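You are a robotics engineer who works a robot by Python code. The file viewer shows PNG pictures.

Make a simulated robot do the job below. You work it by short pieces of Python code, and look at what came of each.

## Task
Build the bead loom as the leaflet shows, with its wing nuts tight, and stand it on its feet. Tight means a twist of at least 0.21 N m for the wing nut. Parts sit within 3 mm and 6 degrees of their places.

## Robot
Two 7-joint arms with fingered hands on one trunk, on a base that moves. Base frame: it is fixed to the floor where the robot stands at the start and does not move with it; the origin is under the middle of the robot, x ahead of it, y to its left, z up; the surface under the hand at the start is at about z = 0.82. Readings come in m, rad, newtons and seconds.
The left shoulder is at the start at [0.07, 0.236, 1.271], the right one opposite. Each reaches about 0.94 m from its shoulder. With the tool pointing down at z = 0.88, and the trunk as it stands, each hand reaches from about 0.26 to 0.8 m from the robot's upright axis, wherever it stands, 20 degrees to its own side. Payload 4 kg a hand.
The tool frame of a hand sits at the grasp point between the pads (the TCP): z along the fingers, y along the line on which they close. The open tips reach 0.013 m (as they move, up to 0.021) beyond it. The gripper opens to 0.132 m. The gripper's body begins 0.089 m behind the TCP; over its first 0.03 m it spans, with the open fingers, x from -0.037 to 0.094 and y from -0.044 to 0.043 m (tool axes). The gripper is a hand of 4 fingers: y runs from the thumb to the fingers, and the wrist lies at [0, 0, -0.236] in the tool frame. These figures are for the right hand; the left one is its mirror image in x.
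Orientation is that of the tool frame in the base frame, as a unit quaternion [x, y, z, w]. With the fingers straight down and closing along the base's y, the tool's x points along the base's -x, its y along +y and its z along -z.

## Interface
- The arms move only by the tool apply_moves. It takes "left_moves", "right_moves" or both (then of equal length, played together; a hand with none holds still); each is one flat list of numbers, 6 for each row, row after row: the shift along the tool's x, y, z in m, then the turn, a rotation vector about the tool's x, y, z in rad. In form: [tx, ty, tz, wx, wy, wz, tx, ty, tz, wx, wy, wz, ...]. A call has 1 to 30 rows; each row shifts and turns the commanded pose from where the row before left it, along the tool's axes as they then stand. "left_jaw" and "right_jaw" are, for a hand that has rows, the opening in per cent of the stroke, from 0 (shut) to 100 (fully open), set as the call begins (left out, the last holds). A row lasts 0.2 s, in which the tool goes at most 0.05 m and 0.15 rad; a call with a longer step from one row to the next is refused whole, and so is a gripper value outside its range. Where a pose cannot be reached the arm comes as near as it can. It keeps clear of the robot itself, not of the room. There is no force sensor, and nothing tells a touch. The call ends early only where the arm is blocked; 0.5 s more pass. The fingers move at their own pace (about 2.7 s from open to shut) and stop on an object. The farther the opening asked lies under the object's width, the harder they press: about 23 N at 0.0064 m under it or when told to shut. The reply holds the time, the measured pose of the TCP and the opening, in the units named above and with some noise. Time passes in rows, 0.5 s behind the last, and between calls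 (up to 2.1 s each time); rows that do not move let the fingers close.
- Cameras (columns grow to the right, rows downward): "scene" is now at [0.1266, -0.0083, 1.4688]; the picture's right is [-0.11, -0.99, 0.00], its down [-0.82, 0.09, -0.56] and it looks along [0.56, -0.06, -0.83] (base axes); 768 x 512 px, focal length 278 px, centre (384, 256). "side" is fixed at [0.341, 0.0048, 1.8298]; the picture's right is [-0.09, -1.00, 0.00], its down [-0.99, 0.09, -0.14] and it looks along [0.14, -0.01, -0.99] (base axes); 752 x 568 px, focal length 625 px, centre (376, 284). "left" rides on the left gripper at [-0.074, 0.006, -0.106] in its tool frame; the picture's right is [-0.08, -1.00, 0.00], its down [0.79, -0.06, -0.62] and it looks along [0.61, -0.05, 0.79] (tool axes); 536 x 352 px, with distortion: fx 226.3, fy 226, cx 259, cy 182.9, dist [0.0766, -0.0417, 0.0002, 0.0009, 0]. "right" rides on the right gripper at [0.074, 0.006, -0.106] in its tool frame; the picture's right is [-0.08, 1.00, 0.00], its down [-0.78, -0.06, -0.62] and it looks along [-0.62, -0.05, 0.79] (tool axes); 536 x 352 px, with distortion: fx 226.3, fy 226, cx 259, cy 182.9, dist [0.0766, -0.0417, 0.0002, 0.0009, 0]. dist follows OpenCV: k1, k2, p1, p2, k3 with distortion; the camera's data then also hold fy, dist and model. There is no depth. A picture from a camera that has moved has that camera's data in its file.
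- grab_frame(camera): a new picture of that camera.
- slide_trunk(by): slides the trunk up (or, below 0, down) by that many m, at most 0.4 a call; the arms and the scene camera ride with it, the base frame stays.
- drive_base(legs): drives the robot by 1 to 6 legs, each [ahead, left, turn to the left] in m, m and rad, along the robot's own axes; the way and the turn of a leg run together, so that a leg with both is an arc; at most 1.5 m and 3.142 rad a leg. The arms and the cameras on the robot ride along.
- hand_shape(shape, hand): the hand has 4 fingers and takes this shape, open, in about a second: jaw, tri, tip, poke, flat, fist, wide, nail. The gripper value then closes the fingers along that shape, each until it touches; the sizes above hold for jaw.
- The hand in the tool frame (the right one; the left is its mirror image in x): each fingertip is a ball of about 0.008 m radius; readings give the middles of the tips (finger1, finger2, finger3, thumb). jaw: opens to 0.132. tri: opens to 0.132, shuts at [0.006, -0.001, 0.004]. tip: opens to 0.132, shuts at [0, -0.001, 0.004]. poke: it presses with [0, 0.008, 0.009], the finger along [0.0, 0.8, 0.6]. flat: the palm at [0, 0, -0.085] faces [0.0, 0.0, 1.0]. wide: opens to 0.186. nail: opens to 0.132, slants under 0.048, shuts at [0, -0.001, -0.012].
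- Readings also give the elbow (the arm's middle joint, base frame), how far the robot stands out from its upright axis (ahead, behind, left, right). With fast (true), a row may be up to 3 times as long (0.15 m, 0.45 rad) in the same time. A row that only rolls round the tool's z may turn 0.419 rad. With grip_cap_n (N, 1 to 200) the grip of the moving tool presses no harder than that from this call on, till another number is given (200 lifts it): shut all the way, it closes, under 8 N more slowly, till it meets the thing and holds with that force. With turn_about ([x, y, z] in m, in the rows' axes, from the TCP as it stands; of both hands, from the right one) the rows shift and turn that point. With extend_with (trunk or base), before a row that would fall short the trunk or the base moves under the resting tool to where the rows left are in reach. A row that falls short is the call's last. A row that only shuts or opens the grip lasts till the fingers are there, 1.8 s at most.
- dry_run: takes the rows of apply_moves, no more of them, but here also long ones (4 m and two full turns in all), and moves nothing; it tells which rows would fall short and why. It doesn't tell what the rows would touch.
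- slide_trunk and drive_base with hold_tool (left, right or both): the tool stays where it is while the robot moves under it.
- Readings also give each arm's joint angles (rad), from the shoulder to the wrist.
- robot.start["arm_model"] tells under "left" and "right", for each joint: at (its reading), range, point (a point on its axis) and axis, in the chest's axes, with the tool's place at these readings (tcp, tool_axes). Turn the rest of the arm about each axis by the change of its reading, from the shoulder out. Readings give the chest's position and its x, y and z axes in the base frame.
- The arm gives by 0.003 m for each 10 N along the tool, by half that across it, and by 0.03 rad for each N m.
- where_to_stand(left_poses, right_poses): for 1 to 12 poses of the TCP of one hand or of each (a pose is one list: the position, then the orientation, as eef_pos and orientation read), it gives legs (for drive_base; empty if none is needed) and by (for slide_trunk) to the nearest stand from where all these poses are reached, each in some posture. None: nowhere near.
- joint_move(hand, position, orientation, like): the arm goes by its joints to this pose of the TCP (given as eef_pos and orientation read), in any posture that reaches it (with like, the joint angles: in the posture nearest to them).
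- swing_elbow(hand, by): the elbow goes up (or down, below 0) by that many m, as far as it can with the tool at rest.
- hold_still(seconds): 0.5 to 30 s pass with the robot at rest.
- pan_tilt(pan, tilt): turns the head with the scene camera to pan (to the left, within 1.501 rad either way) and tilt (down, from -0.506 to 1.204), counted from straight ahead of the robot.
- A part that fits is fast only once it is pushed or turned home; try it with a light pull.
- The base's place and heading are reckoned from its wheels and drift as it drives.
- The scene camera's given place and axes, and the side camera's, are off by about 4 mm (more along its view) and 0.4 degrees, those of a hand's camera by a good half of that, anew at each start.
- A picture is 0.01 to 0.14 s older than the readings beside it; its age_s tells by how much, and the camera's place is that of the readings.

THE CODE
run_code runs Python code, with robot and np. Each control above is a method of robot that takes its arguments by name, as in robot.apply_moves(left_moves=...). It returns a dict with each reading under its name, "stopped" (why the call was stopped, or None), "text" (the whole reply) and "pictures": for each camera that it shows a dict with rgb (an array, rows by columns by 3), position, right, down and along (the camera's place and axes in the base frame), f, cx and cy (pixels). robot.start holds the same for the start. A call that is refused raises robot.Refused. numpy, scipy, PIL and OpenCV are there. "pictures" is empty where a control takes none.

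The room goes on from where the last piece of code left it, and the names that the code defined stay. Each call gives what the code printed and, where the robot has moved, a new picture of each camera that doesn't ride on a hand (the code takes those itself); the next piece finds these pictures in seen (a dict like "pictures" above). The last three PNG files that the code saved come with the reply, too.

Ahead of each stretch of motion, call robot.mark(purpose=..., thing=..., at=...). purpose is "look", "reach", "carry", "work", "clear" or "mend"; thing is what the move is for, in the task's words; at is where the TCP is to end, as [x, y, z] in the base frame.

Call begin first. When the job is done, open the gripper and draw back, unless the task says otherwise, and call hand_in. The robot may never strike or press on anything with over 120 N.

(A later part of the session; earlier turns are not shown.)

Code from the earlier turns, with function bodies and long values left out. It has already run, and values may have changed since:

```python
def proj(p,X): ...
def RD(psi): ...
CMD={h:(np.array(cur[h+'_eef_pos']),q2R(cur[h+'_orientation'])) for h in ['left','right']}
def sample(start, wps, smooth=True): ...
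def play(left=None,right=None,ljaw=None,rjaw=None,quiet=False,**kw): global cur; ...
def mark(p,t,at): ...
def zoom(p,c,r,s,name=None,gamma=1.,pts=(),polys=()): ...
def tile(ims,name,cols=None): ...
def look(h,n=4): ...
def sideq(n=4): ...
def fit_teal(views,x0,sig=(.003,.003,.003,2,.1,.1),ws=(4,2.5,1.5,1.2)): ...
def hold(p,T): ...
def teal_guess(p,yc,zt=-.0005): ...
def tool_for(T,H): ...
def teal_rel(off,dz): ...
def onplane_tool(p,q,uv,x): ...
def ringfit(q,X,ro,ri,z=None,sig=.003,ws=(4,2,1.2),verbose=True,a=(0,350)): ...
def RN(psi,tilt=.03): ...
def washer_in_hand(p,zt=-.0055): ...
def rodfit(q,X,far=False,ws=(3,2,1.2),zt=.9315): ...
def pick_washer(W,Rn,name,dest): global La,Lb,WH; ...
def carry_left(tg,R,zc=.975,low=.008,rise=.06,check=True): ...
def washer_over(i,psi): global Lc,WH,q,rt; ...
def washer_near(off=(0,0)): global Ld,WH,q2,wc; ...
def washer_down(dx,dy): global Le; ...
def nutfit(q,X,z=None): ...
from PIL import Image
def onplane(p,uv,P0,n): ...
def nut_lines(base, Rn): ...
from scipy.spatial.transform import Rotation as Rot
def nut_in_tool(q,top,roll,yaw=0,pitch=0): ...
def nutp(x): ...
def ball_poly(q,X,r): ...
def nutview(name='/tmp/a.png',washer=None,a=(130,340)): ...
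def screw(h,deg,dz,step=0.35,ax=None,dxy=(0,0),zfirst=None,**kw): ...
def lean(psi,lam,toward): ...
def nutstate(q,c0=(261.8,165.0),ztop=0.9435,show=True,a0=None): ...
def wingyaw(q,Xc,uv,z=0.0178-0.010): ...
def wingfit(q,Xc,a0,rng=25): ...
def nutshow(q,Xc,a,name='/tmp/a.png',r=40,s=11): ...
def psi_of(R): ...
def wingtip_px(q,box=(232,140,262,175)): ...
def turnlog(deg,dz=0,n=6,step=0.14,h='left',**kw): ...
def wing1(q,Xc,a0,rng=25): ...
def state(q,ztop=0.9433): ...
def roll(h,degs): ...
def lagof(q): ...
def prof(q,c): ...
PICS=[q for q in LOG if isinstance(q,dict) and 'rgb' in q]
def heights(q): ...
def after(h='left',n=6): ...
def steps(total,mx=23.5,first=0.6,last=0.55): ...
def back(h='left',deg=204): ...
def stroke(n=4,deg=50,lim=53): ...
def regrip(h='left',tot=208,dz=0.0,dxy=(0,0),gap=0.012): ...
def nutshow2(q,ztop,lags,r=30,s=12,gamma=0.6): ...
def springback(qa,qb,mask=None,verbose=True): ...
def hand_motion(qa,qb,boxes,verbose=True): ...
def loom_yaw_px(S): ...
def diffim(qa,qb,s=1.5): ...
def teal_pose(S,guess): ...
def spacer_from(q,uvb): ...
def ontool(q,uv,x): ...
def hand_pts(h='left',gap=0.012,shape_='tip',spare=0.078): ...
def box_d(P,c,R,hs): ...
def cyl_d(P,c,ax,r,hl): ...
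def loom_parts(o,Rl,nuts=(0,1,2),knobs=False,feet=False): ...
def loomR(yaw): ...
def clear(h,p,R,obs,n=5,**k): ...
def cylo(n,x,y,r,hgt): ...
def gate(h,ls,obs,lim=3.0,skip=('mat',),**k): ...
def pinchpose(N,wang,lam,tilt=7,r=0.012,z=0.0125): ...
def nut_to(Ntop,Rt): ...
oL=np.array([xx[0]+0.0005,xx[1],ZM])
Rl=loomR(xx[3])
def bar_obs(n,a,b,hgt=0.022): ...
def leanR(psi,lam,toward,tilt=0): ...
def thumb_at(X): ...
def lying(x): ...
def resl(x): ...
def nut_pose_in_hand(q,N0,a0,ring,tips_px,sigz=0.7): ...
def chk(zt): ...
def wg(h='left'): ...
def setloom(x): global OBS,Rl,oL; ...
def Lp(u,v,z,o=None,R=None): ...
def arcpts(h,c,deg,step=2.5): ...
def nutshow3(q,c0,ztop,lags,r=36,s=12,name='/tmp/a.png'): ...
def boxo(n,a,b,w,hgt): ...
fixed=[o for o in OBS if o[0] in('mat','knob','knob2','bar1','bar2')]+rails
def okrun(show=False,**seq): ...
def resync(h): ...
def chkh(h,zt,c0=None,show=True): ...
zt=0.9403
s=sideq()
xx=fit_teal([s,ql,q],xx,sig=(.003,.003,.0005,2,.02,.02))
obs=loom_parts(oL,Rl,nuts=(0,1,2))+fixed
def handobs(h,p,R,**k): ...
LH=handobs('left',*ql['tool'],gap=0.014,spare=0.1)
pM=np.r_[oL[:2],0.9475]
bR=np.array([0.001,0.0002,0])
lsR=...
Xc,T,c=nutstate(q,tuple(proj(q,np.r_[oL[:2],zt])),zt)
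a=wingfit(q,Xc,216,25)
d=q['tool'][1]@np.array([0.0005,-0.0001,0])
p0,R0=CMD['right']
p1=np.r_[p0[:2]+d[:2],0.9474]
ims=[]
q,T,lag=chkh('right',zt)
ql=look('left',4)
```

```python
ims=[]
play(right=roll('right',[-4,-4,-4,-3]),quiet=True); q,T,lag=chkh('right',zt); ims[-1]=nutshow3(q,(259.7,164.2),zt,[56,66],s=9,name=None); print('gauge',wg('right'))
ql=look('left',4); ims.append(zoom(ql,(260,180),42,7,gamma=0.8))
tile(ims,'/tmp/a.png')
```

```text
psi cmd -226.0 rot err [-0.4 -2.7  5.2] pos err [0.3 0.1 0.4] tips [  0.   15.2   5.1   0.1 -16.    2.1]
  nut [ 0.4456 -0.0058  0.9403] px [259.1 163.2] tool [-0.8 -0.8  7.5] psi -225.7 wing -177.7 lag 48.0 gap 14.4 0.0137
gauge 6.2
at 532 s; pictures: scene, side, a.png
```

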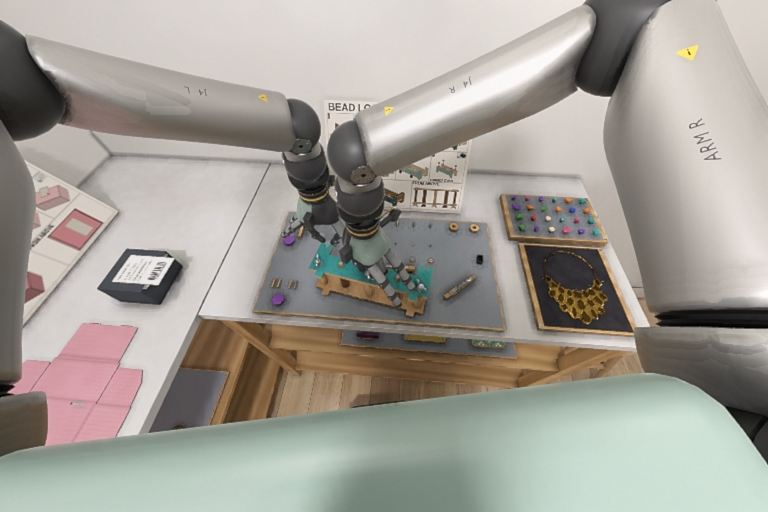

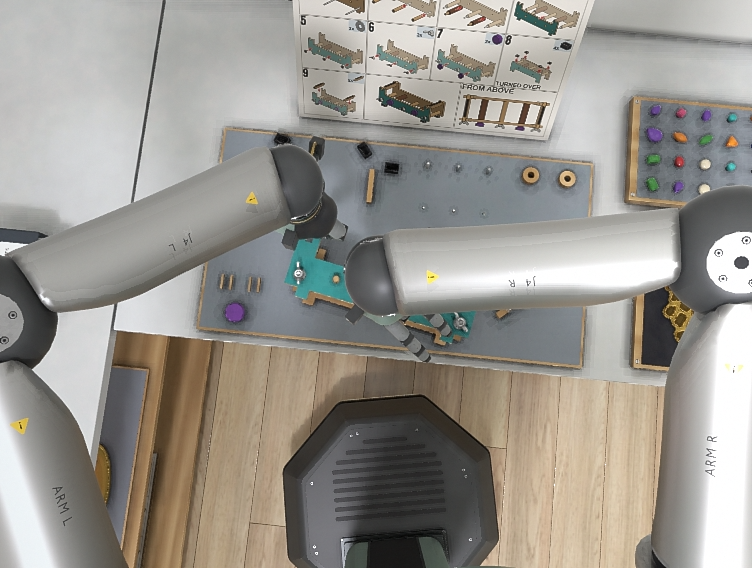

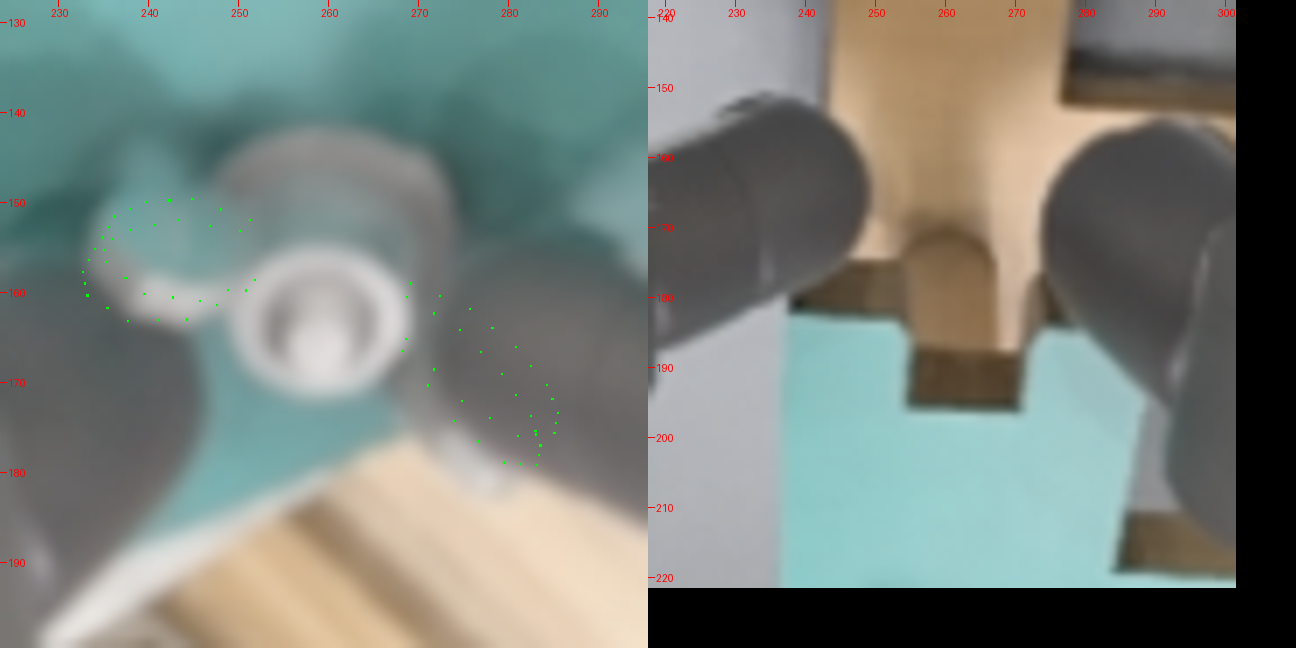

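```python
ims=[]
for k in range(2):
    play(right=roll('right',[-4,-4,-4,-3]),quiet=True); q,T,lag=chkh('right',zt); ims[-1]=nutshow3(q,(259.7,164.2),zt,[56,66],s=8,name=None); print('gauge',wg('right'))
    if k==0:
        g=q['rgb'][156:160,236:240].astype(float).mean((0,1)); print('wing face colour',g)
        if g[1]-g[0]<12: break
ql=look('left',4); ims.append(zoom(ql,(260,180),42,7,gamma=0.8))
tile(ims,'/tmp/a.png')
```

```text
psi cmd -241.0 rot err [0.1 3.5 4.9] pos err [ 0.1  0.1 -0.1] tips [  0.   15.2   5.1   0.1 -16.    2.1]
  nut [ 0.4462 -0.0057  0.9403] px [258.  163.4] tool [-0.5 -1.4  7. ] psi -240.7 wing -203.2 lag 37.5 gap 14.4 0.0138
gauge 5.8
wing face colour [ 98.5625 114.375  110.375 ]
  psi cmd -256.0 rot err [-0.4 -1.6  6.5] pos err [-0.2 -0.3  0.1] tips [  0.   15.2   5.1   0.1 -16.    2.1]
  nut [ 0.4461 -0.0062  0.9403] px [258.  163.6] tool [-0.8 -1.4  7.2] psi -255.6 wing -211.1 lag 44.5 gap 14.4 0.0138
gauge 6.6
at 535 s; pictures: scene, side, a.png
```

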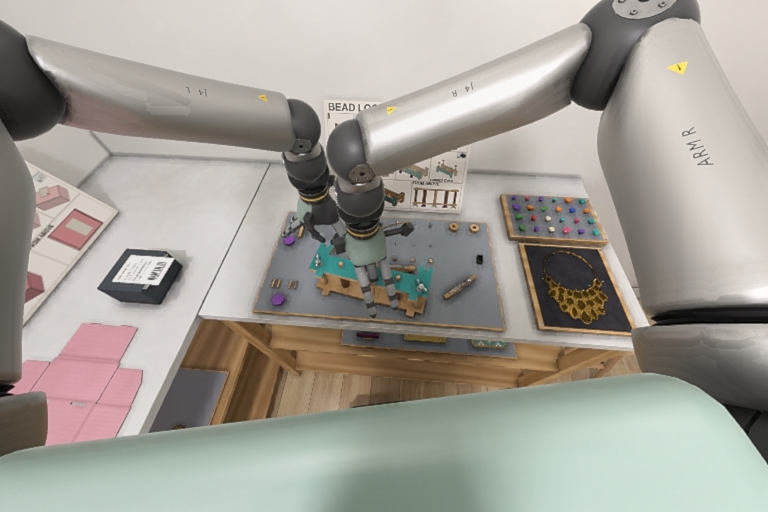

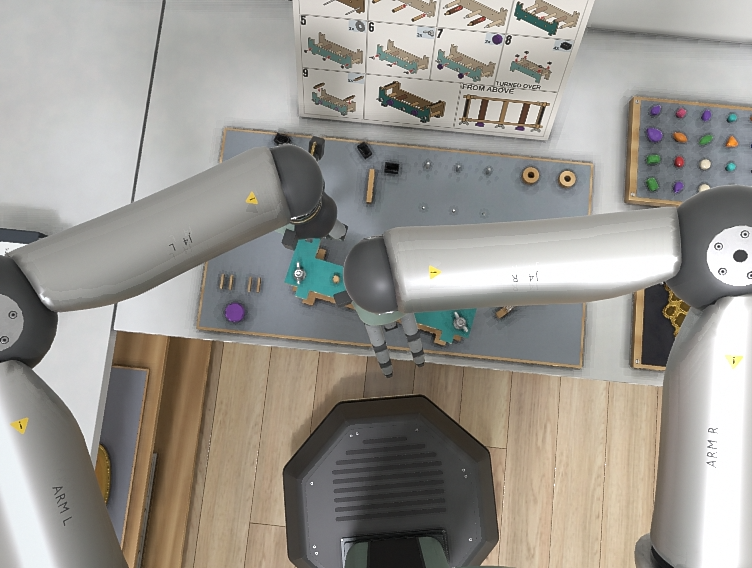

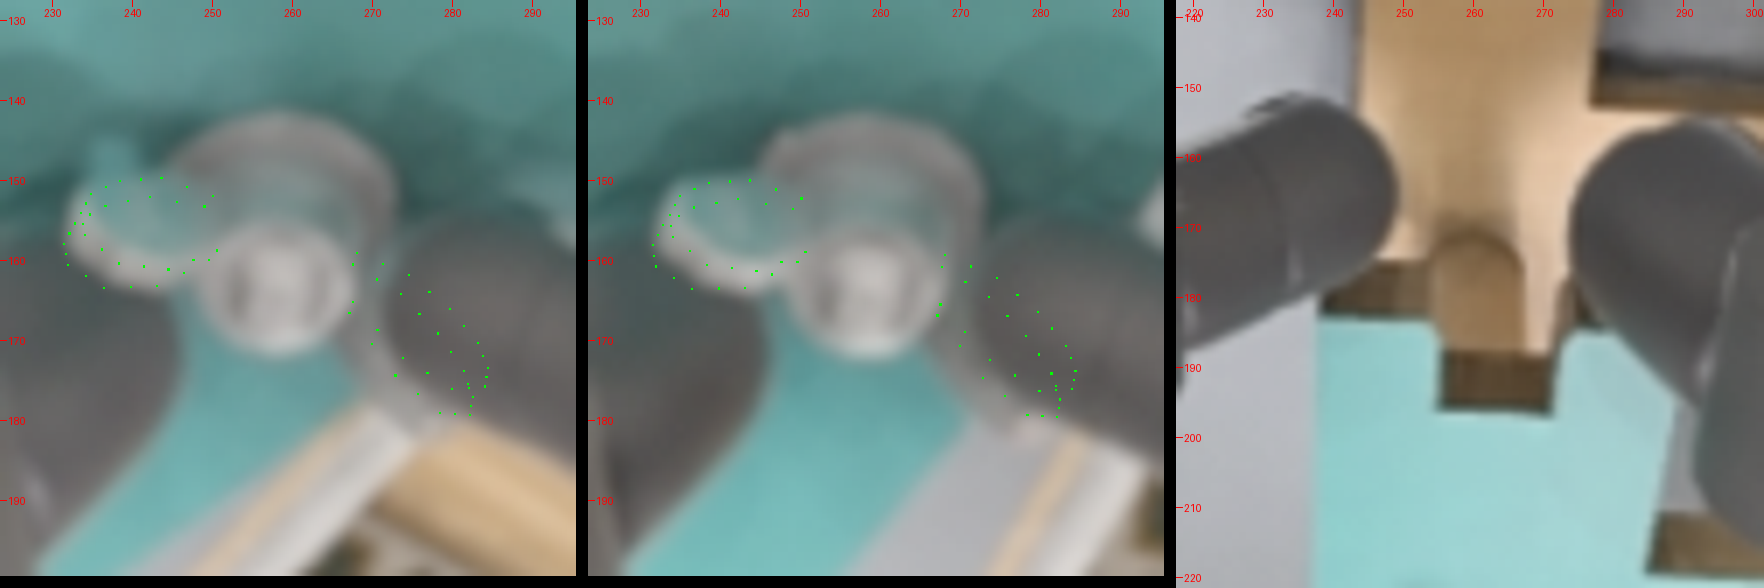

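```python
ims=[]; pl0,Rl0=CMD['left']; dv=Rl[:,1]*0.005
play(left=[(pl0+dv*0.5,Rl0),(pl0+dv,Rl0)],right=[CMD['right']]*2+roll('right',[-2.5,-3,-2.5]),quiet=True)
q,T,lag=chkh('right',zt); ims[-1]=nutshow3(q,(258.5,163.6),zt,[56,66],s=9,name=None); print('gauge',wg('right'))
ql=look('left',4); ims.append(zoom(ql,(260,180),42,7,gamma=0.8))
tile(ims,'/tmp/a.png')
```

```text
psi cmd -264.0 rot err [0.8 1.6 6.8] pos err [ 0.3 -0.6 -0.1] tips [  0.   15.2   5.1  -0.4 -17.4   3.8]
  nut [ 0.4467 -0.0059  0.9403] px [258.2 164.8] tool [-1.5 -1.4  7. ] psi -263.6 wing -207.6 lag 56.0 gap 15.8 0.0123
gauge 5.6
at 537 s; pictures: scene, side, a.png
```

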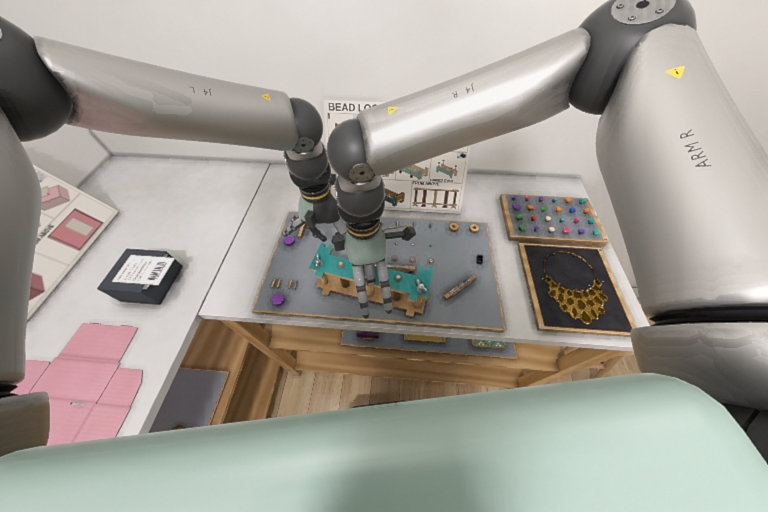

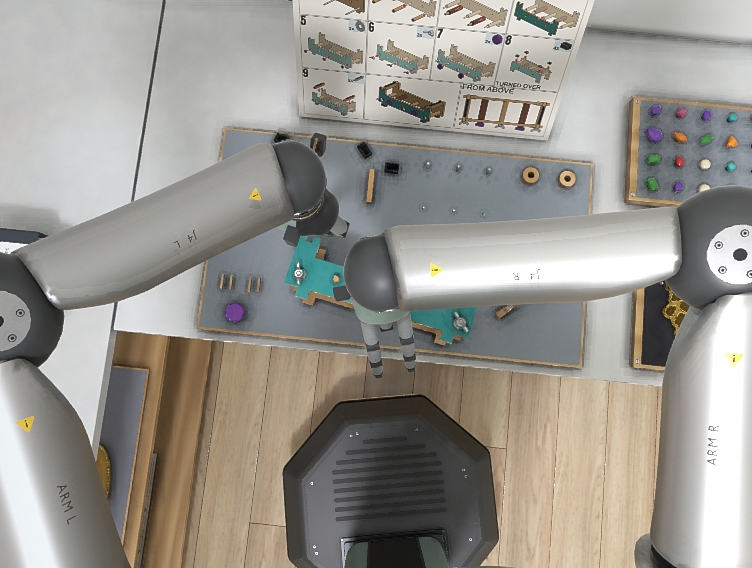

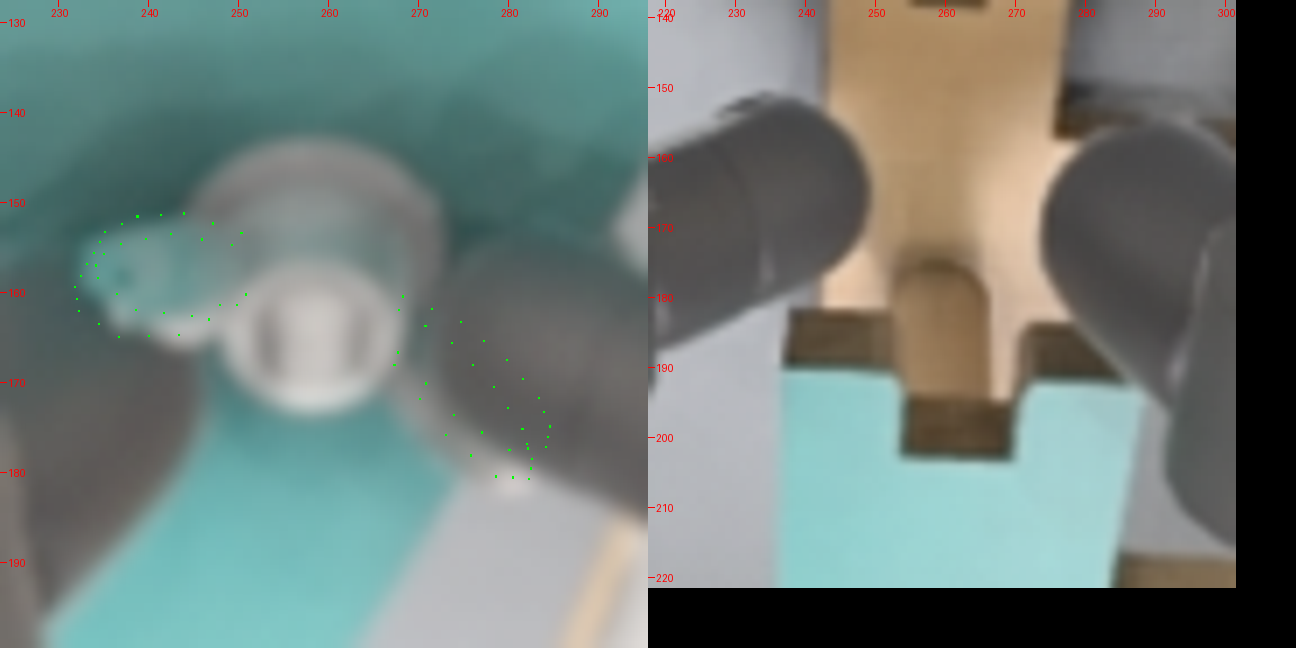

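```python
ims=[]
play(right=roll('right',[-2,-3,-2]),quiet=True)
q,T,lag=chkh('right',zt); ims[-1]=nutshow3(q,(258.5,163.6),zt,[56,66],s=9,name=None); print('gauge',wg('right'))
ql=look('left',4); ims.append(zoom(ql,(260,180),42,7,gamma=0.8))
tile(ims,'/tmp/a.png')
```

```text
psi cmd 89.0 rot err [-1.8  3.9  6.6] pos err [-0.4 -0.9 -0. ] tips [  0.   15.2   5.1  -0.4 -15.3   4.2]
  nut [ 0.4462 -0.0063  0.9403] px [258.2 165. ] tool [-1.7 -1.4  7.1] psi 89.4 wing 149.4 lag 60.0 gap 13.7 0.0141
gauge 7.6
at 538 s; pictures: scene, side, a.png
```

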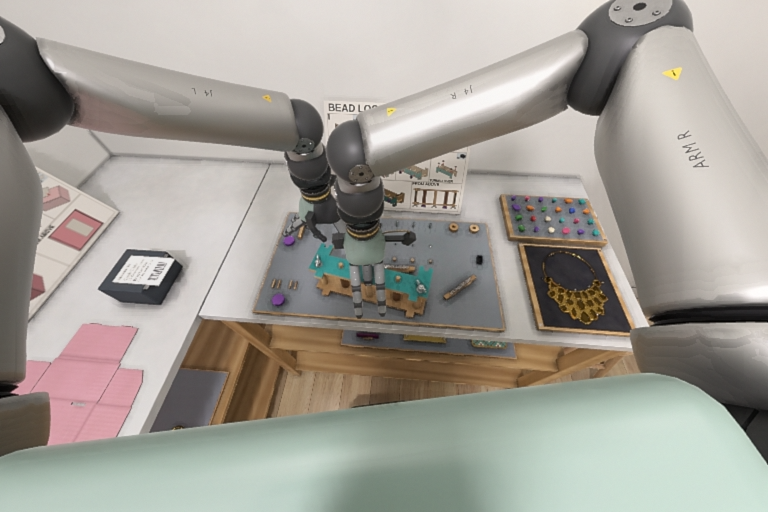

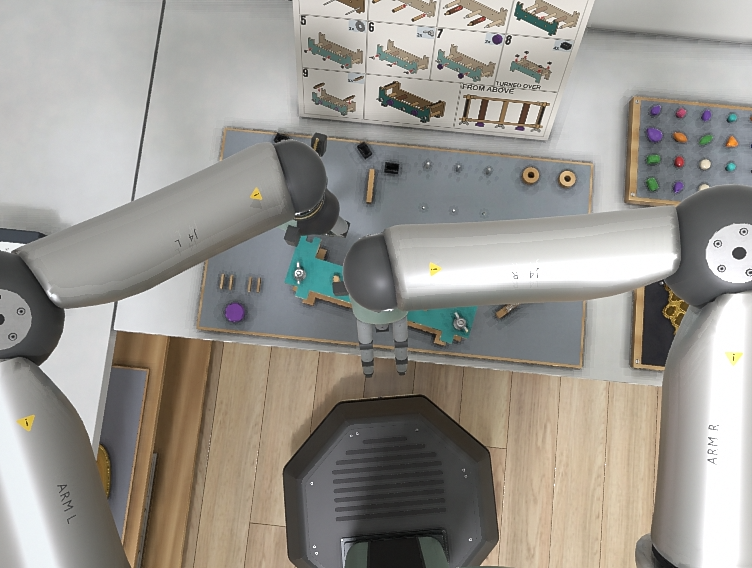

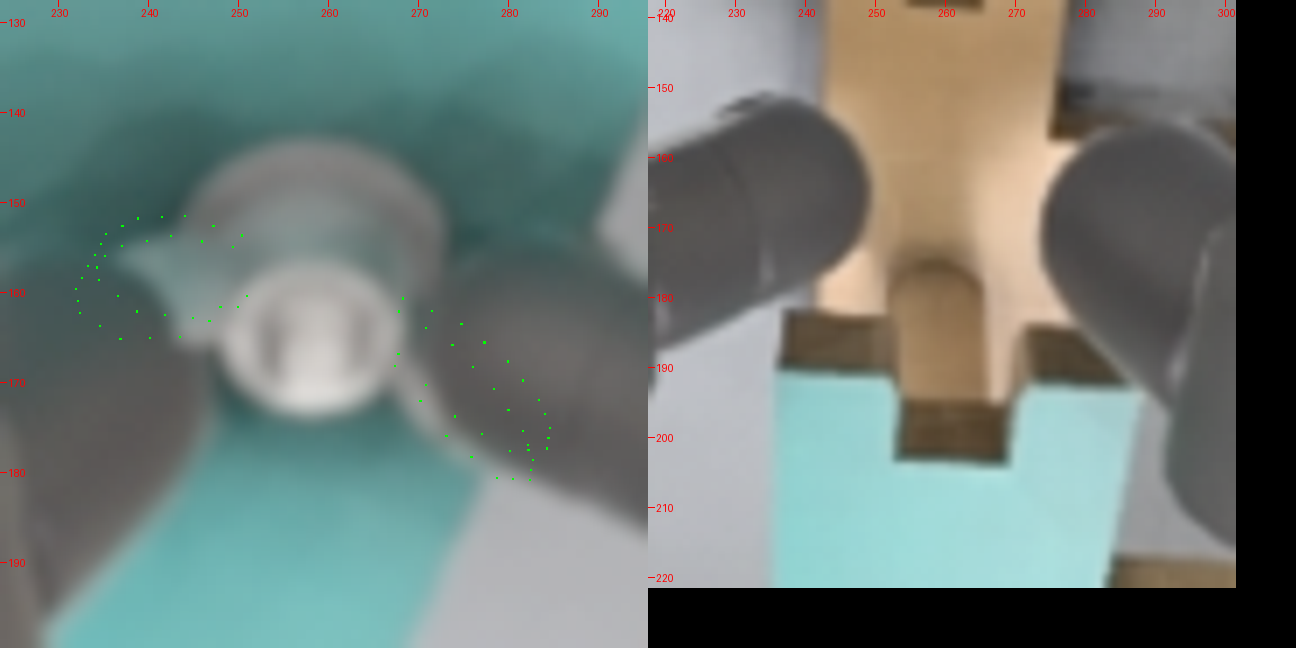

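```python
ims=[]
play(right=roll('right',[8,9,7]),quiet=True)
q=after('right',4); Xc,T,c=nutstate(q,(258.5,164),zt); a0=wingfit(q,Xc,156,15); print('wing unloaded',a0); ims.append(nutshow3(q,(258.5,163.6),zt,[43,53],s=8,name=None))
play(right=roll('right',[-5,-6,-5,-4,-3]),quiet=True)
q,T,lag=chkh('right',zt); ims[-1]=nutshow3(q,(258.5,163.6),zt,[56,66],s=8,name=None); print('gauge',wg('right'))
ql=look('left',4); ims.append(zoom(ql,(260,180),42,7,gamma=0.8))
tile(ims,'/tmp/a.png')
```

```text
psi cmd -247.0 rot err [4.5 1.6 6.4] pos err [-0.5  0.2  0.1] tips [  0.3  15.    6.    0.5 -15.9   3.3]
ring px [258.09 162.2 ] r 9.78 world [ 0.4459 -0.0065  0.9403] tool mm [ 0.22 -1.32  7.21] | hand rot err mrad [4.5 1.6 6.4] pos err [-0.5  0.2  0.1] tips [  0.3  15.    6.    0.5 -15.9   3.3]
wing unloaded 152.0
  psi cmd 90.0 rot err [ 4.4 -1.7  3.8] pos err [-0.5  0.6  0.1] tips [ -0.3  14.4   4.4   0.7 -17.    3.9]
  nut [ 0.4457 -0.0058  0.9403] px [258.6 163.3] tool [-0.6 -1.1  7.2] psi -269.8 wing -210.8 lag 59.0 gap 14.6 0.0144
gauge 2.8
at 541 s; pictures: scene, side, a.png
```

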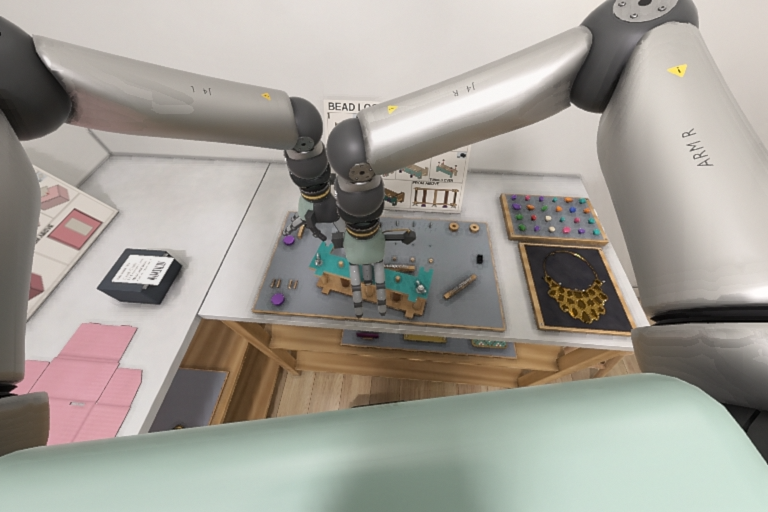

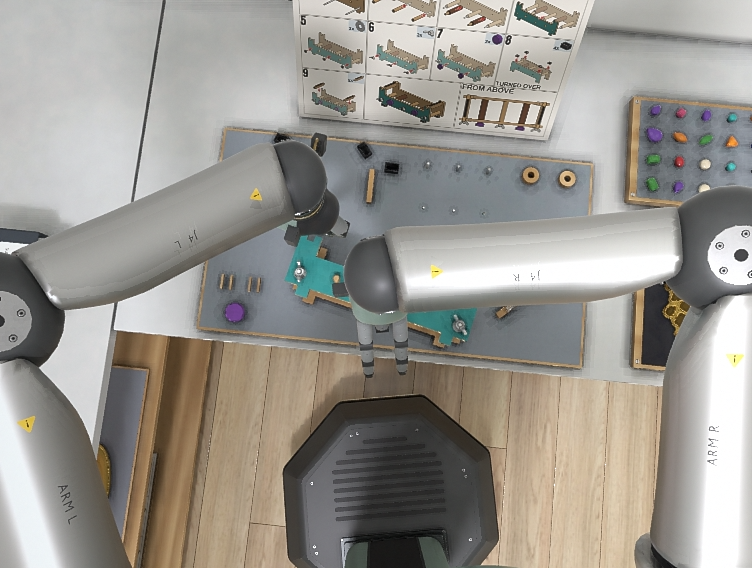

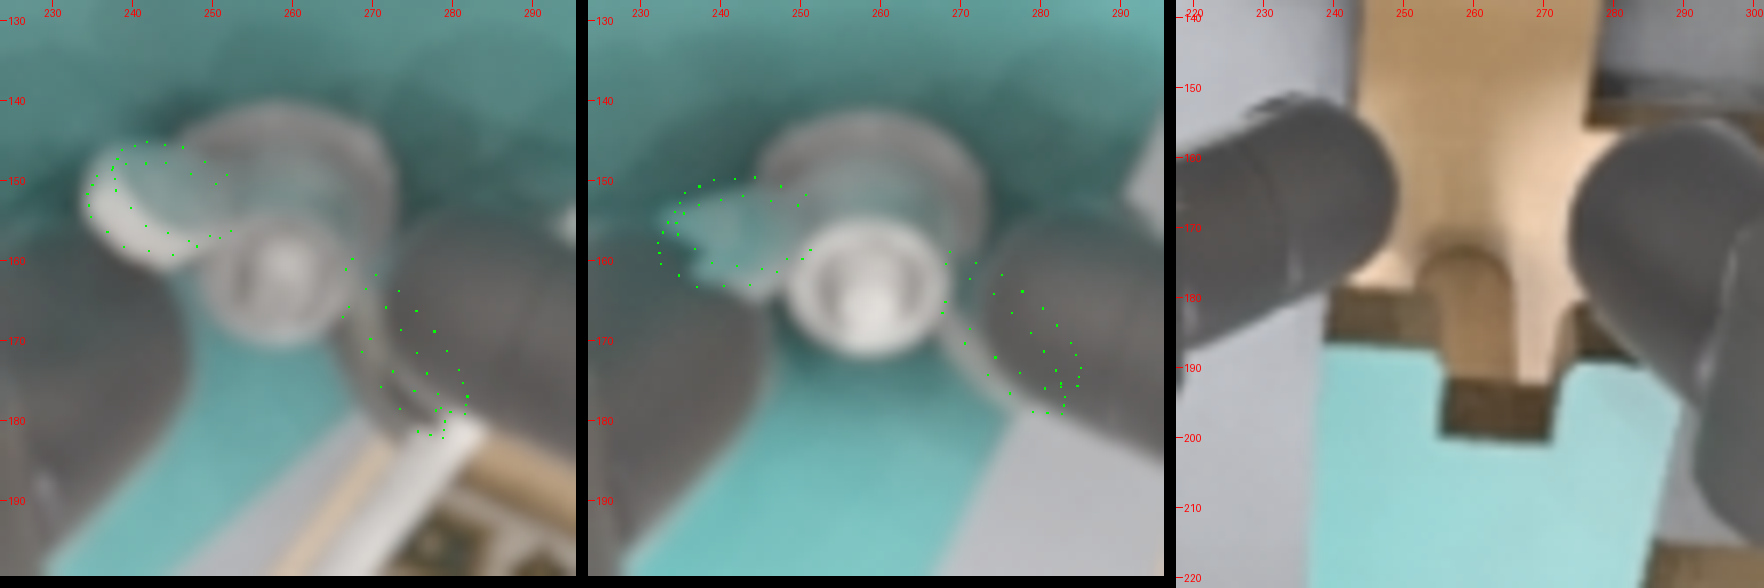

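```python
for i,p in enumerate(PICS):
    if i>=72:
        pt,Rt=p['tool']; Rc=p['cmd'][1]; ye=Rot.from_matrix(Rt@Rc.T).as_rotvec()*1e3
        print(i,round(psi_of(Rc)),(pt*1e3).round().astype(int),'yaw err',round(ye[2],1),end=' | ')
```

```text
72 6 [495 109 947] yaw err 11.0 | 73 -17 [495 109 947] yaw err 7.1 | 74 9 [496 109 950] yaw err 4.6 | 75 -18 [494 109 946] yaw err 11.7 | 76 -34 [494 107 944] yaw err 4.9 | 77 -34 [493 109 943] yaw err 9.2 | 78 -34 [494 108 943] yaw err 10.9 | 79 -12 [488 108 948] yaw err 3.6 | 80 -45 [488 108 948] yaw err 5.4 | 81 -63 [488 108 947] yaw err 5.7 | 82 -68 [488 107 947] yaw err 10.0 | 83 -73 [488 107 948] yaw err 11.9 | 84 -9 [ 396 -119  964] yaw err -3.1 | 85 -9 [ 396 -119  958] yaw err -3.8 | 86 -9 [ 395 -120  952] yaw err -1.8 | 87 -61 [ 401 -111  950] yaw err 3.5 | 88 27 [ 410 -121  952] yaw err 0.6 | 89 -156 [ 409 -121  952] yaw err 6.0 | 90 27 [ 410 -123  951] yaw err 2.0 | 91 27 [ 410 -124  951] yaw err 3.3 | 92 27 [ 410 -124  951] yaw err 1.5 | 93 27 [ 409 -123  950] yaw err 0.9 | 94 27 [ 410 -123  950] yaw err -0.7 | 95 27 [ 410 -123  948] yaw err 1.4 | 96 27 [ 409 -123  949] yaw err 2.1 | 97 -263 [ 410 -123  948] yaw err 1.2 | 98 62 [ 409 -123  948] yaw err 2.1 | 99 27 [ 410 -123  948] yaw err 7.3 | 100 -3 [ 410 -123  948] yaw err 6.4 | 101 -43 [ 410 -123  947] yaw err 4.9 | 102 -43 [ 410 -123  951] yaw err 8.8 | 103 -180 [ 400 -123  954] yaw err 10.5 | 104 -207 [ 401 -121  947] yaw err 3.9 | 105 -222 [ 400 -120  947] yaw err 8.1 | 106 -177 [445  -7 956] yaw err 1.9 | 107 -211 [446  -7 948] yaw err -1.3 | 108 -226 [446  -7 948] yaw err 5.2 | 109 -241 [445  -7 947] yaw err 4.9 | 110 -256 [445  -7 947] yaw err 6.5 | 111 -264 [445  -8 947] yaw err 6.8 | 112 89 [445  -8 947] yaw err 6.6 | 113 -247 [445  -7 948] yaw err 6.4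 | 114 90 [445  -6 948] yaw err 3.8 |
at 541 s; pictures: none, as the robot has not moved
```

```python
tile([Image.fromarray(PICS[i]['rgb']).resize((1072,704)) for i in (96,99)],'/tmp/a.png',1)
tile([Image.fromarray(PICS[i]['rgb']).resize((1072,704)) for i in (112,114)],'/tmp/b.png',1)
```

```text
at 541 s; pictures: a.png, b.png
```

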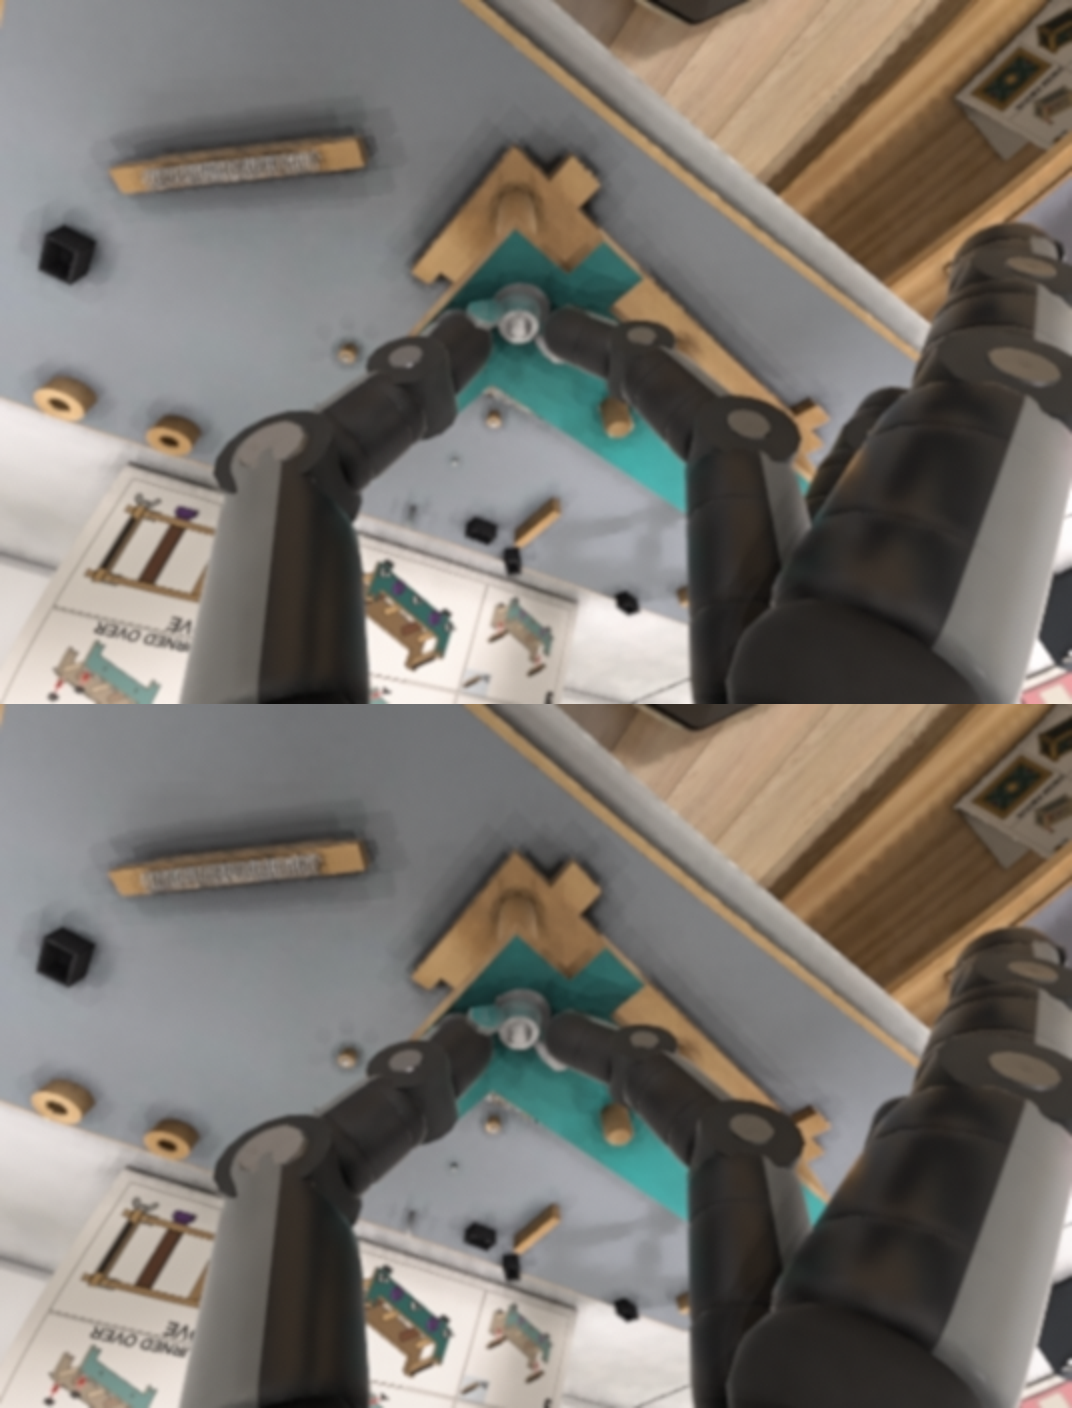

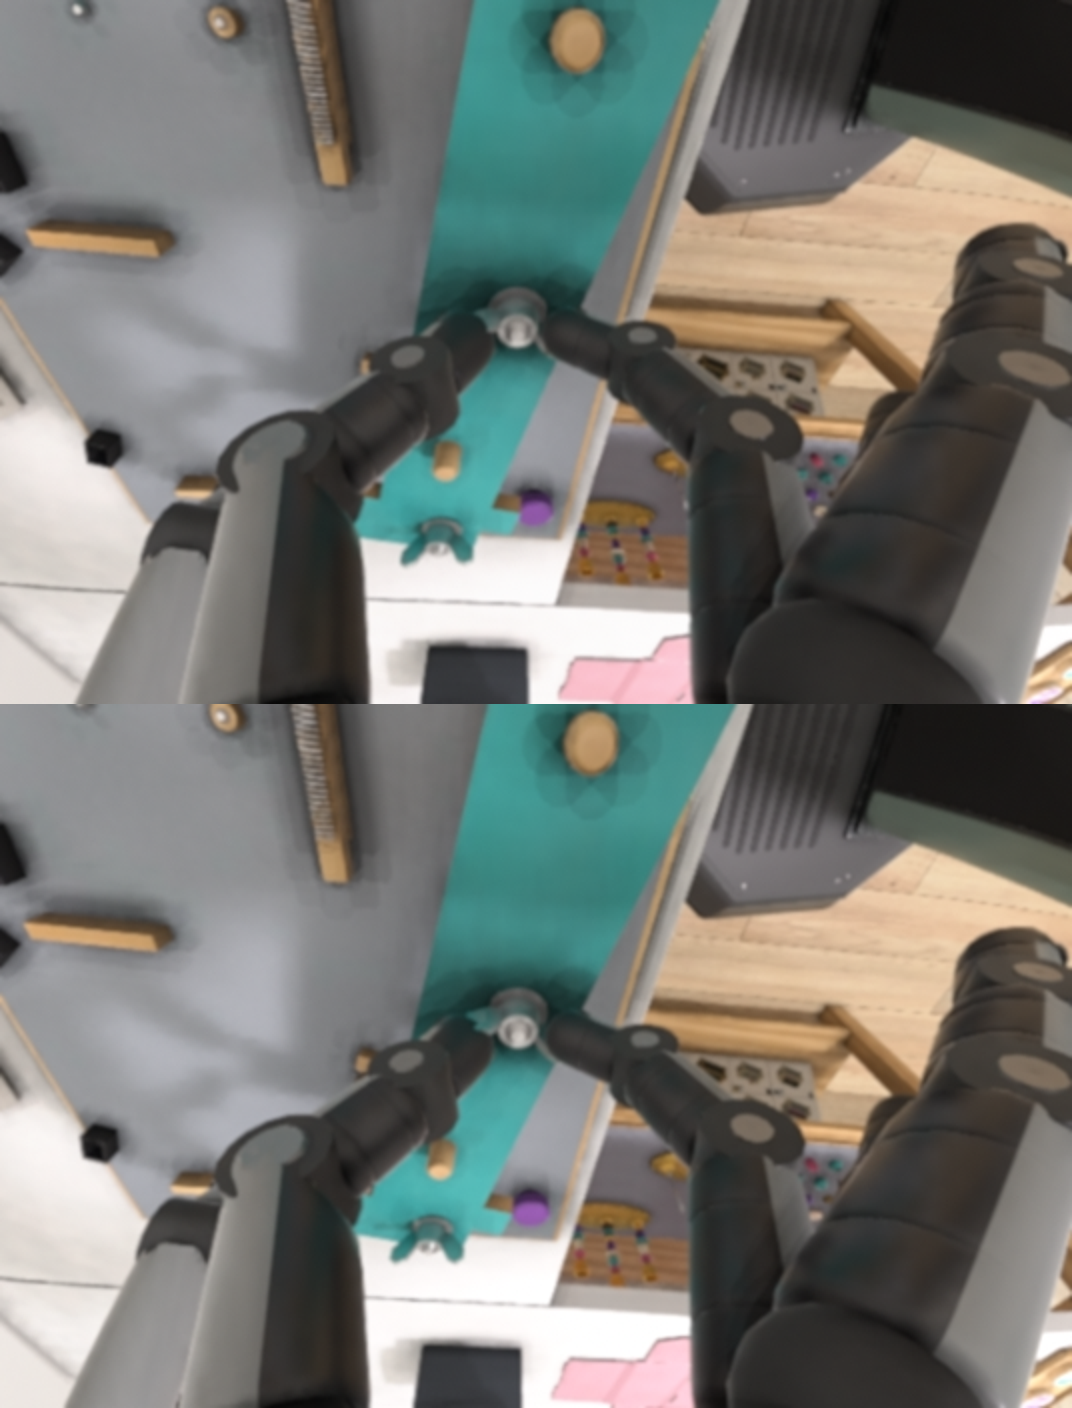

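```python
bx=[(45,55,195,105,0.846),(10,105,55,150,0.838),(10,180,105,235,0.836),(160,165,185,188,0.838),(220,240,295,290,0.838),(300,290,330,312,0.838),(45,250,105,345,0.86),(190,275,290,345,0.87),(475,5,534,90,0.45),(300,0,420,70,0.0)]
for i in (90,91,92,93,94,95,99):
    print(i,end=' '); hand_motion(PICS[96],PICS[i],bx)
bx2=[(100,0,180,100,0.846),(0,60,95,145,0.842),(35,210,110,255,0.838),(345,0,520,110,0.05),(330,145,440,200,0.45),(285,215,340,295,0.45),(200,318,345,350,0.83)]
print('114 (cmd +17.45 mrad)',end=' '); hand_motion(PICS[112],PICS[114],bx2)
```

```text
90 n 200 shift mm [ 0.1  -0.09  3.3 ] turn mrad [-3.73 -1.29  0.9 ] sd [0.07 0.09 0.08 0.21 0.21 0.21] med res 0.139
91 n 199 shift mm [ 0.1  -0.32  3.06] turn mrad [-4.94 -1.97  0.53] sd [0.08 0.11 0.09 0.26 0.25 0.25] med res 0.152
92 n 191 shift mm [ 0.51 -0.12  1.98] turn mrad [-6.15 -2.06  1.52] sd [0.14 0.19 0.16 0.45 0.45 0.43] med res 0.226
93 n 203 shift mm [ 0.04 -0.19  1.38] turn mrad [-4.03 -0.58 -0.27] sd [0.05 0.08 0.07 0.19 0.18 0.17] med res 0.124
94 n 202 shift mm [ 0.55 -0.05  1.44] turn mrad [-0.93 -1.88 -0.86] sd [0.06 0.1  0.08 0.24 0.22 0.21] med res 0.141
95 n 201 shift mm [ 0.49 -0.01  0.27] turn mrad [-0.25  0.24  0.92] sd [0.03 0.04 0.03 0.1  0.09 0.09] med res 0.069
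99 n 200 shift mm [ 0.42 -0.18 -1.38] turn mrad [-3.14  1.22  4.87] sd [0.1  0.16 0.13 0.35 0.32 0.33] med res 0.183
114 (cmd +17.45 mrad) n 133 shift mm [0.3  0.83 0.4 ] turn mrad [ 6.28 -5.45 13.66] sd [0.25 0.15 0.31 0.67 0.56 0.58] med res 0.264
at 541 s; pictures: none, as the robot has not moved
```

```python
ims=[]; pl0,Rl0=CMD['left']; dv=-Rl[:,1]*0.0036+Rl[:,0]*0.001
play(left=[(pl0+dv*0.6,Rl0),(pl0+dv,Rl0)],right=[CMD['right']]*3+roll('right',[-4,-5,-5,-4]),quiet=True)
q,T,lag=chkh('right',zt); ims[-1]=nutshow3(q,(258.5,163.6),zt,[56,66],s=9,name=None); print('gauge',wg('right'))
ql=look('left',4); ims.append(zoom(ql,(260,180),42,7,gamma=0.8))
tile(ims,'/tmp/a.png')
```

```text
psi cmd 72.0 rot err [-0.1  1.5  3.7] pos err [-0.2 -0.7  0.2] tips [ -0.3  14.4   4.4   0.5 -16.    4.2]
  nut [ 0.4458 -0.0071  0.9403] px [259.5 163.5] tool [-0.8 -0.6  7.3] psi 72.2 wing 126.2 lag 54.0 gap 13.6 0.0132
gauge 3.2
at 543 s; pictures: scene, side, a.png
```

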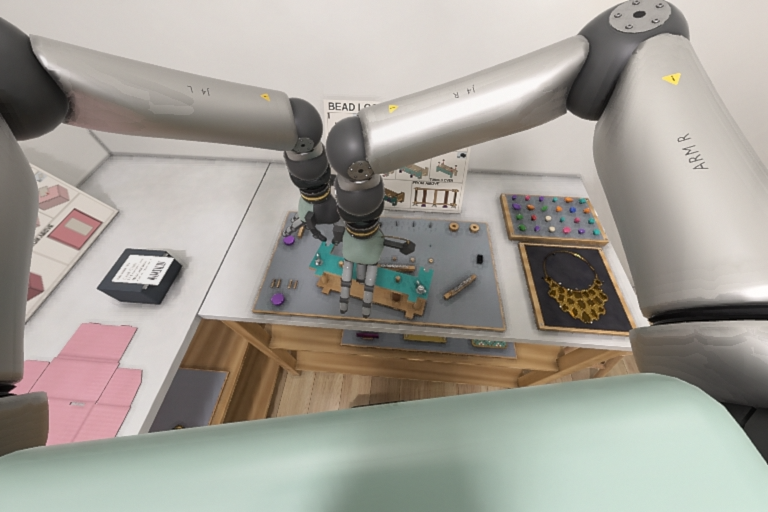

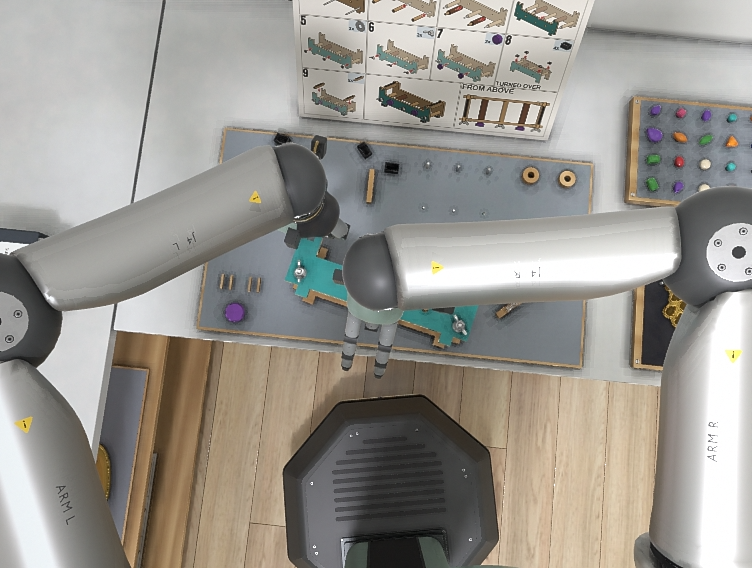

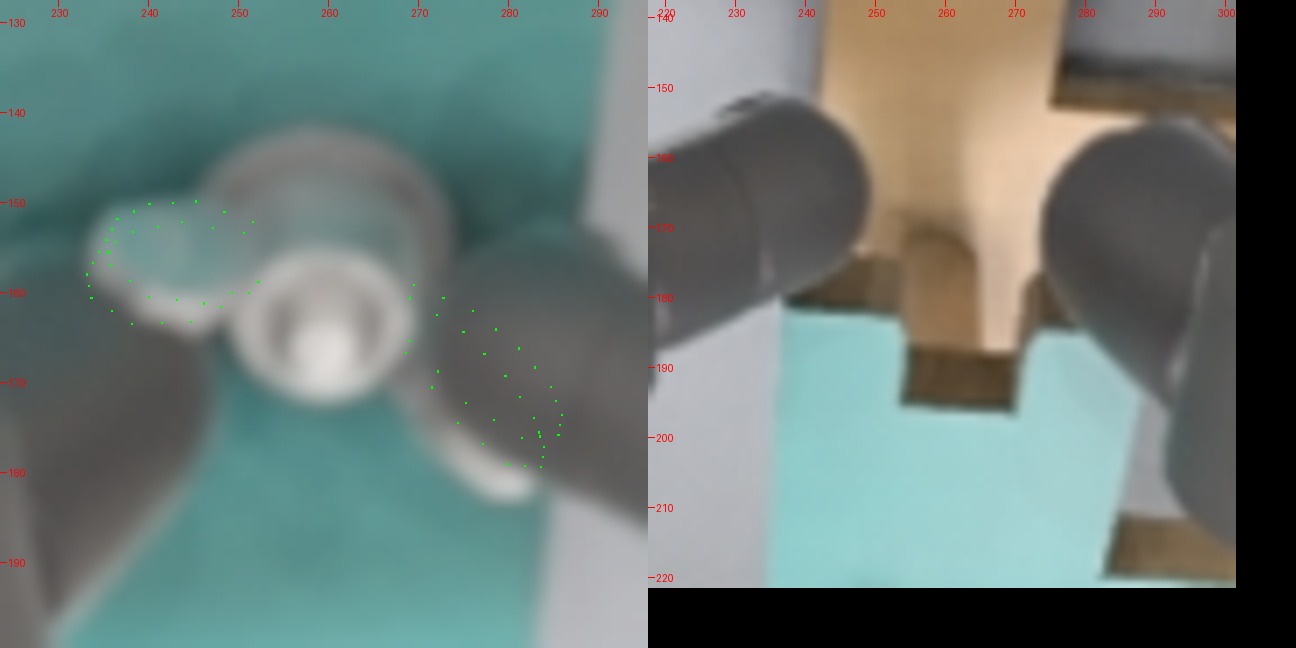

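```python
s=sideq(); xx=fit_teal([s,ql,q],xx+[0,0,0,-1,0,0],sig=(.003,.003,.0005,2,.02,.02)); setloom(xx); obs=loom_parts(oL,Rl,nuts=(0,1,2))+fixed
RRod=oL+0.122*Rl[:,0]; pN=np.r_[RRod[:2],0.9475]; LH=handobs('left',*ql['tool'],gap=0.014,spare=0.1)
p0,R0=CMD['right']; bR=np.array([0.001,0.0002,0])
lsR=[(p0,RD(78)),(p0+[0,0,0.002],RD(86)),(p0+[0,0,0.008],RD(94))]+sample((p0+[0,0,0.008],RD(94)),[(p0+[-0.003,-0.008,0.028],RD(110),0.02),(pN-bR+[0.003,0.008,0.028],RD(168),0.04),(pN-bR+[0,0,0.008],RD(182),0.015)])
gate('right',lsR[3:],obs+[LH],2.5,gap=0.044,spare=0.102); assert okrun(right=lsR)
mark('reach','wing nut on the right rod',pN)
play(right=lsR,rjaw=0.044,quiet=True)
q=after('right',5); ql=look('left',4); Xc,T,c=nutstate(q,tuple(proj(q,np.r_[RRod[:2],zt])),zt); a=wingfit(q,Xc,210,25); print('wing',a)
tile([nutshow(q,Xc,a,None,s=8),zoom(ql,(260,180),42,7,gamma=0.8)],'/tmp/a.png')
```

```text
efit [  0.4452  -0.0072   0.9304 -23.5584   0.0114   0.0036] sd [ 0.03  0.03  0.04 22.67  1.19  0.36] rms px 0.37
rows 13 worst (np.float64(5.4), 'nut2', [-0.0, 30.0, 5.0])
  psi cmd -178.0 rot err [4.8 1.3 4.5] pos err [-0.2 -0.3 -0.2] tips [ -0.7  29.9   5.5  -0.5 -30.9   3.8]
ring px [258.19 156.07] r 9.54 world [ 0.3949 -0.1182  0.9403] tool mm [-0.27 -1.34 14.99] | hand rot err mrad [4.8 1.3 4.5] pos err [-0.2 -0.3 -0.2] tips [ -0.7  29.9   5.5  -0.5 -30.9   3.8]
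wing 206.5
at 546 s; pictures: scene, side, a.png
```

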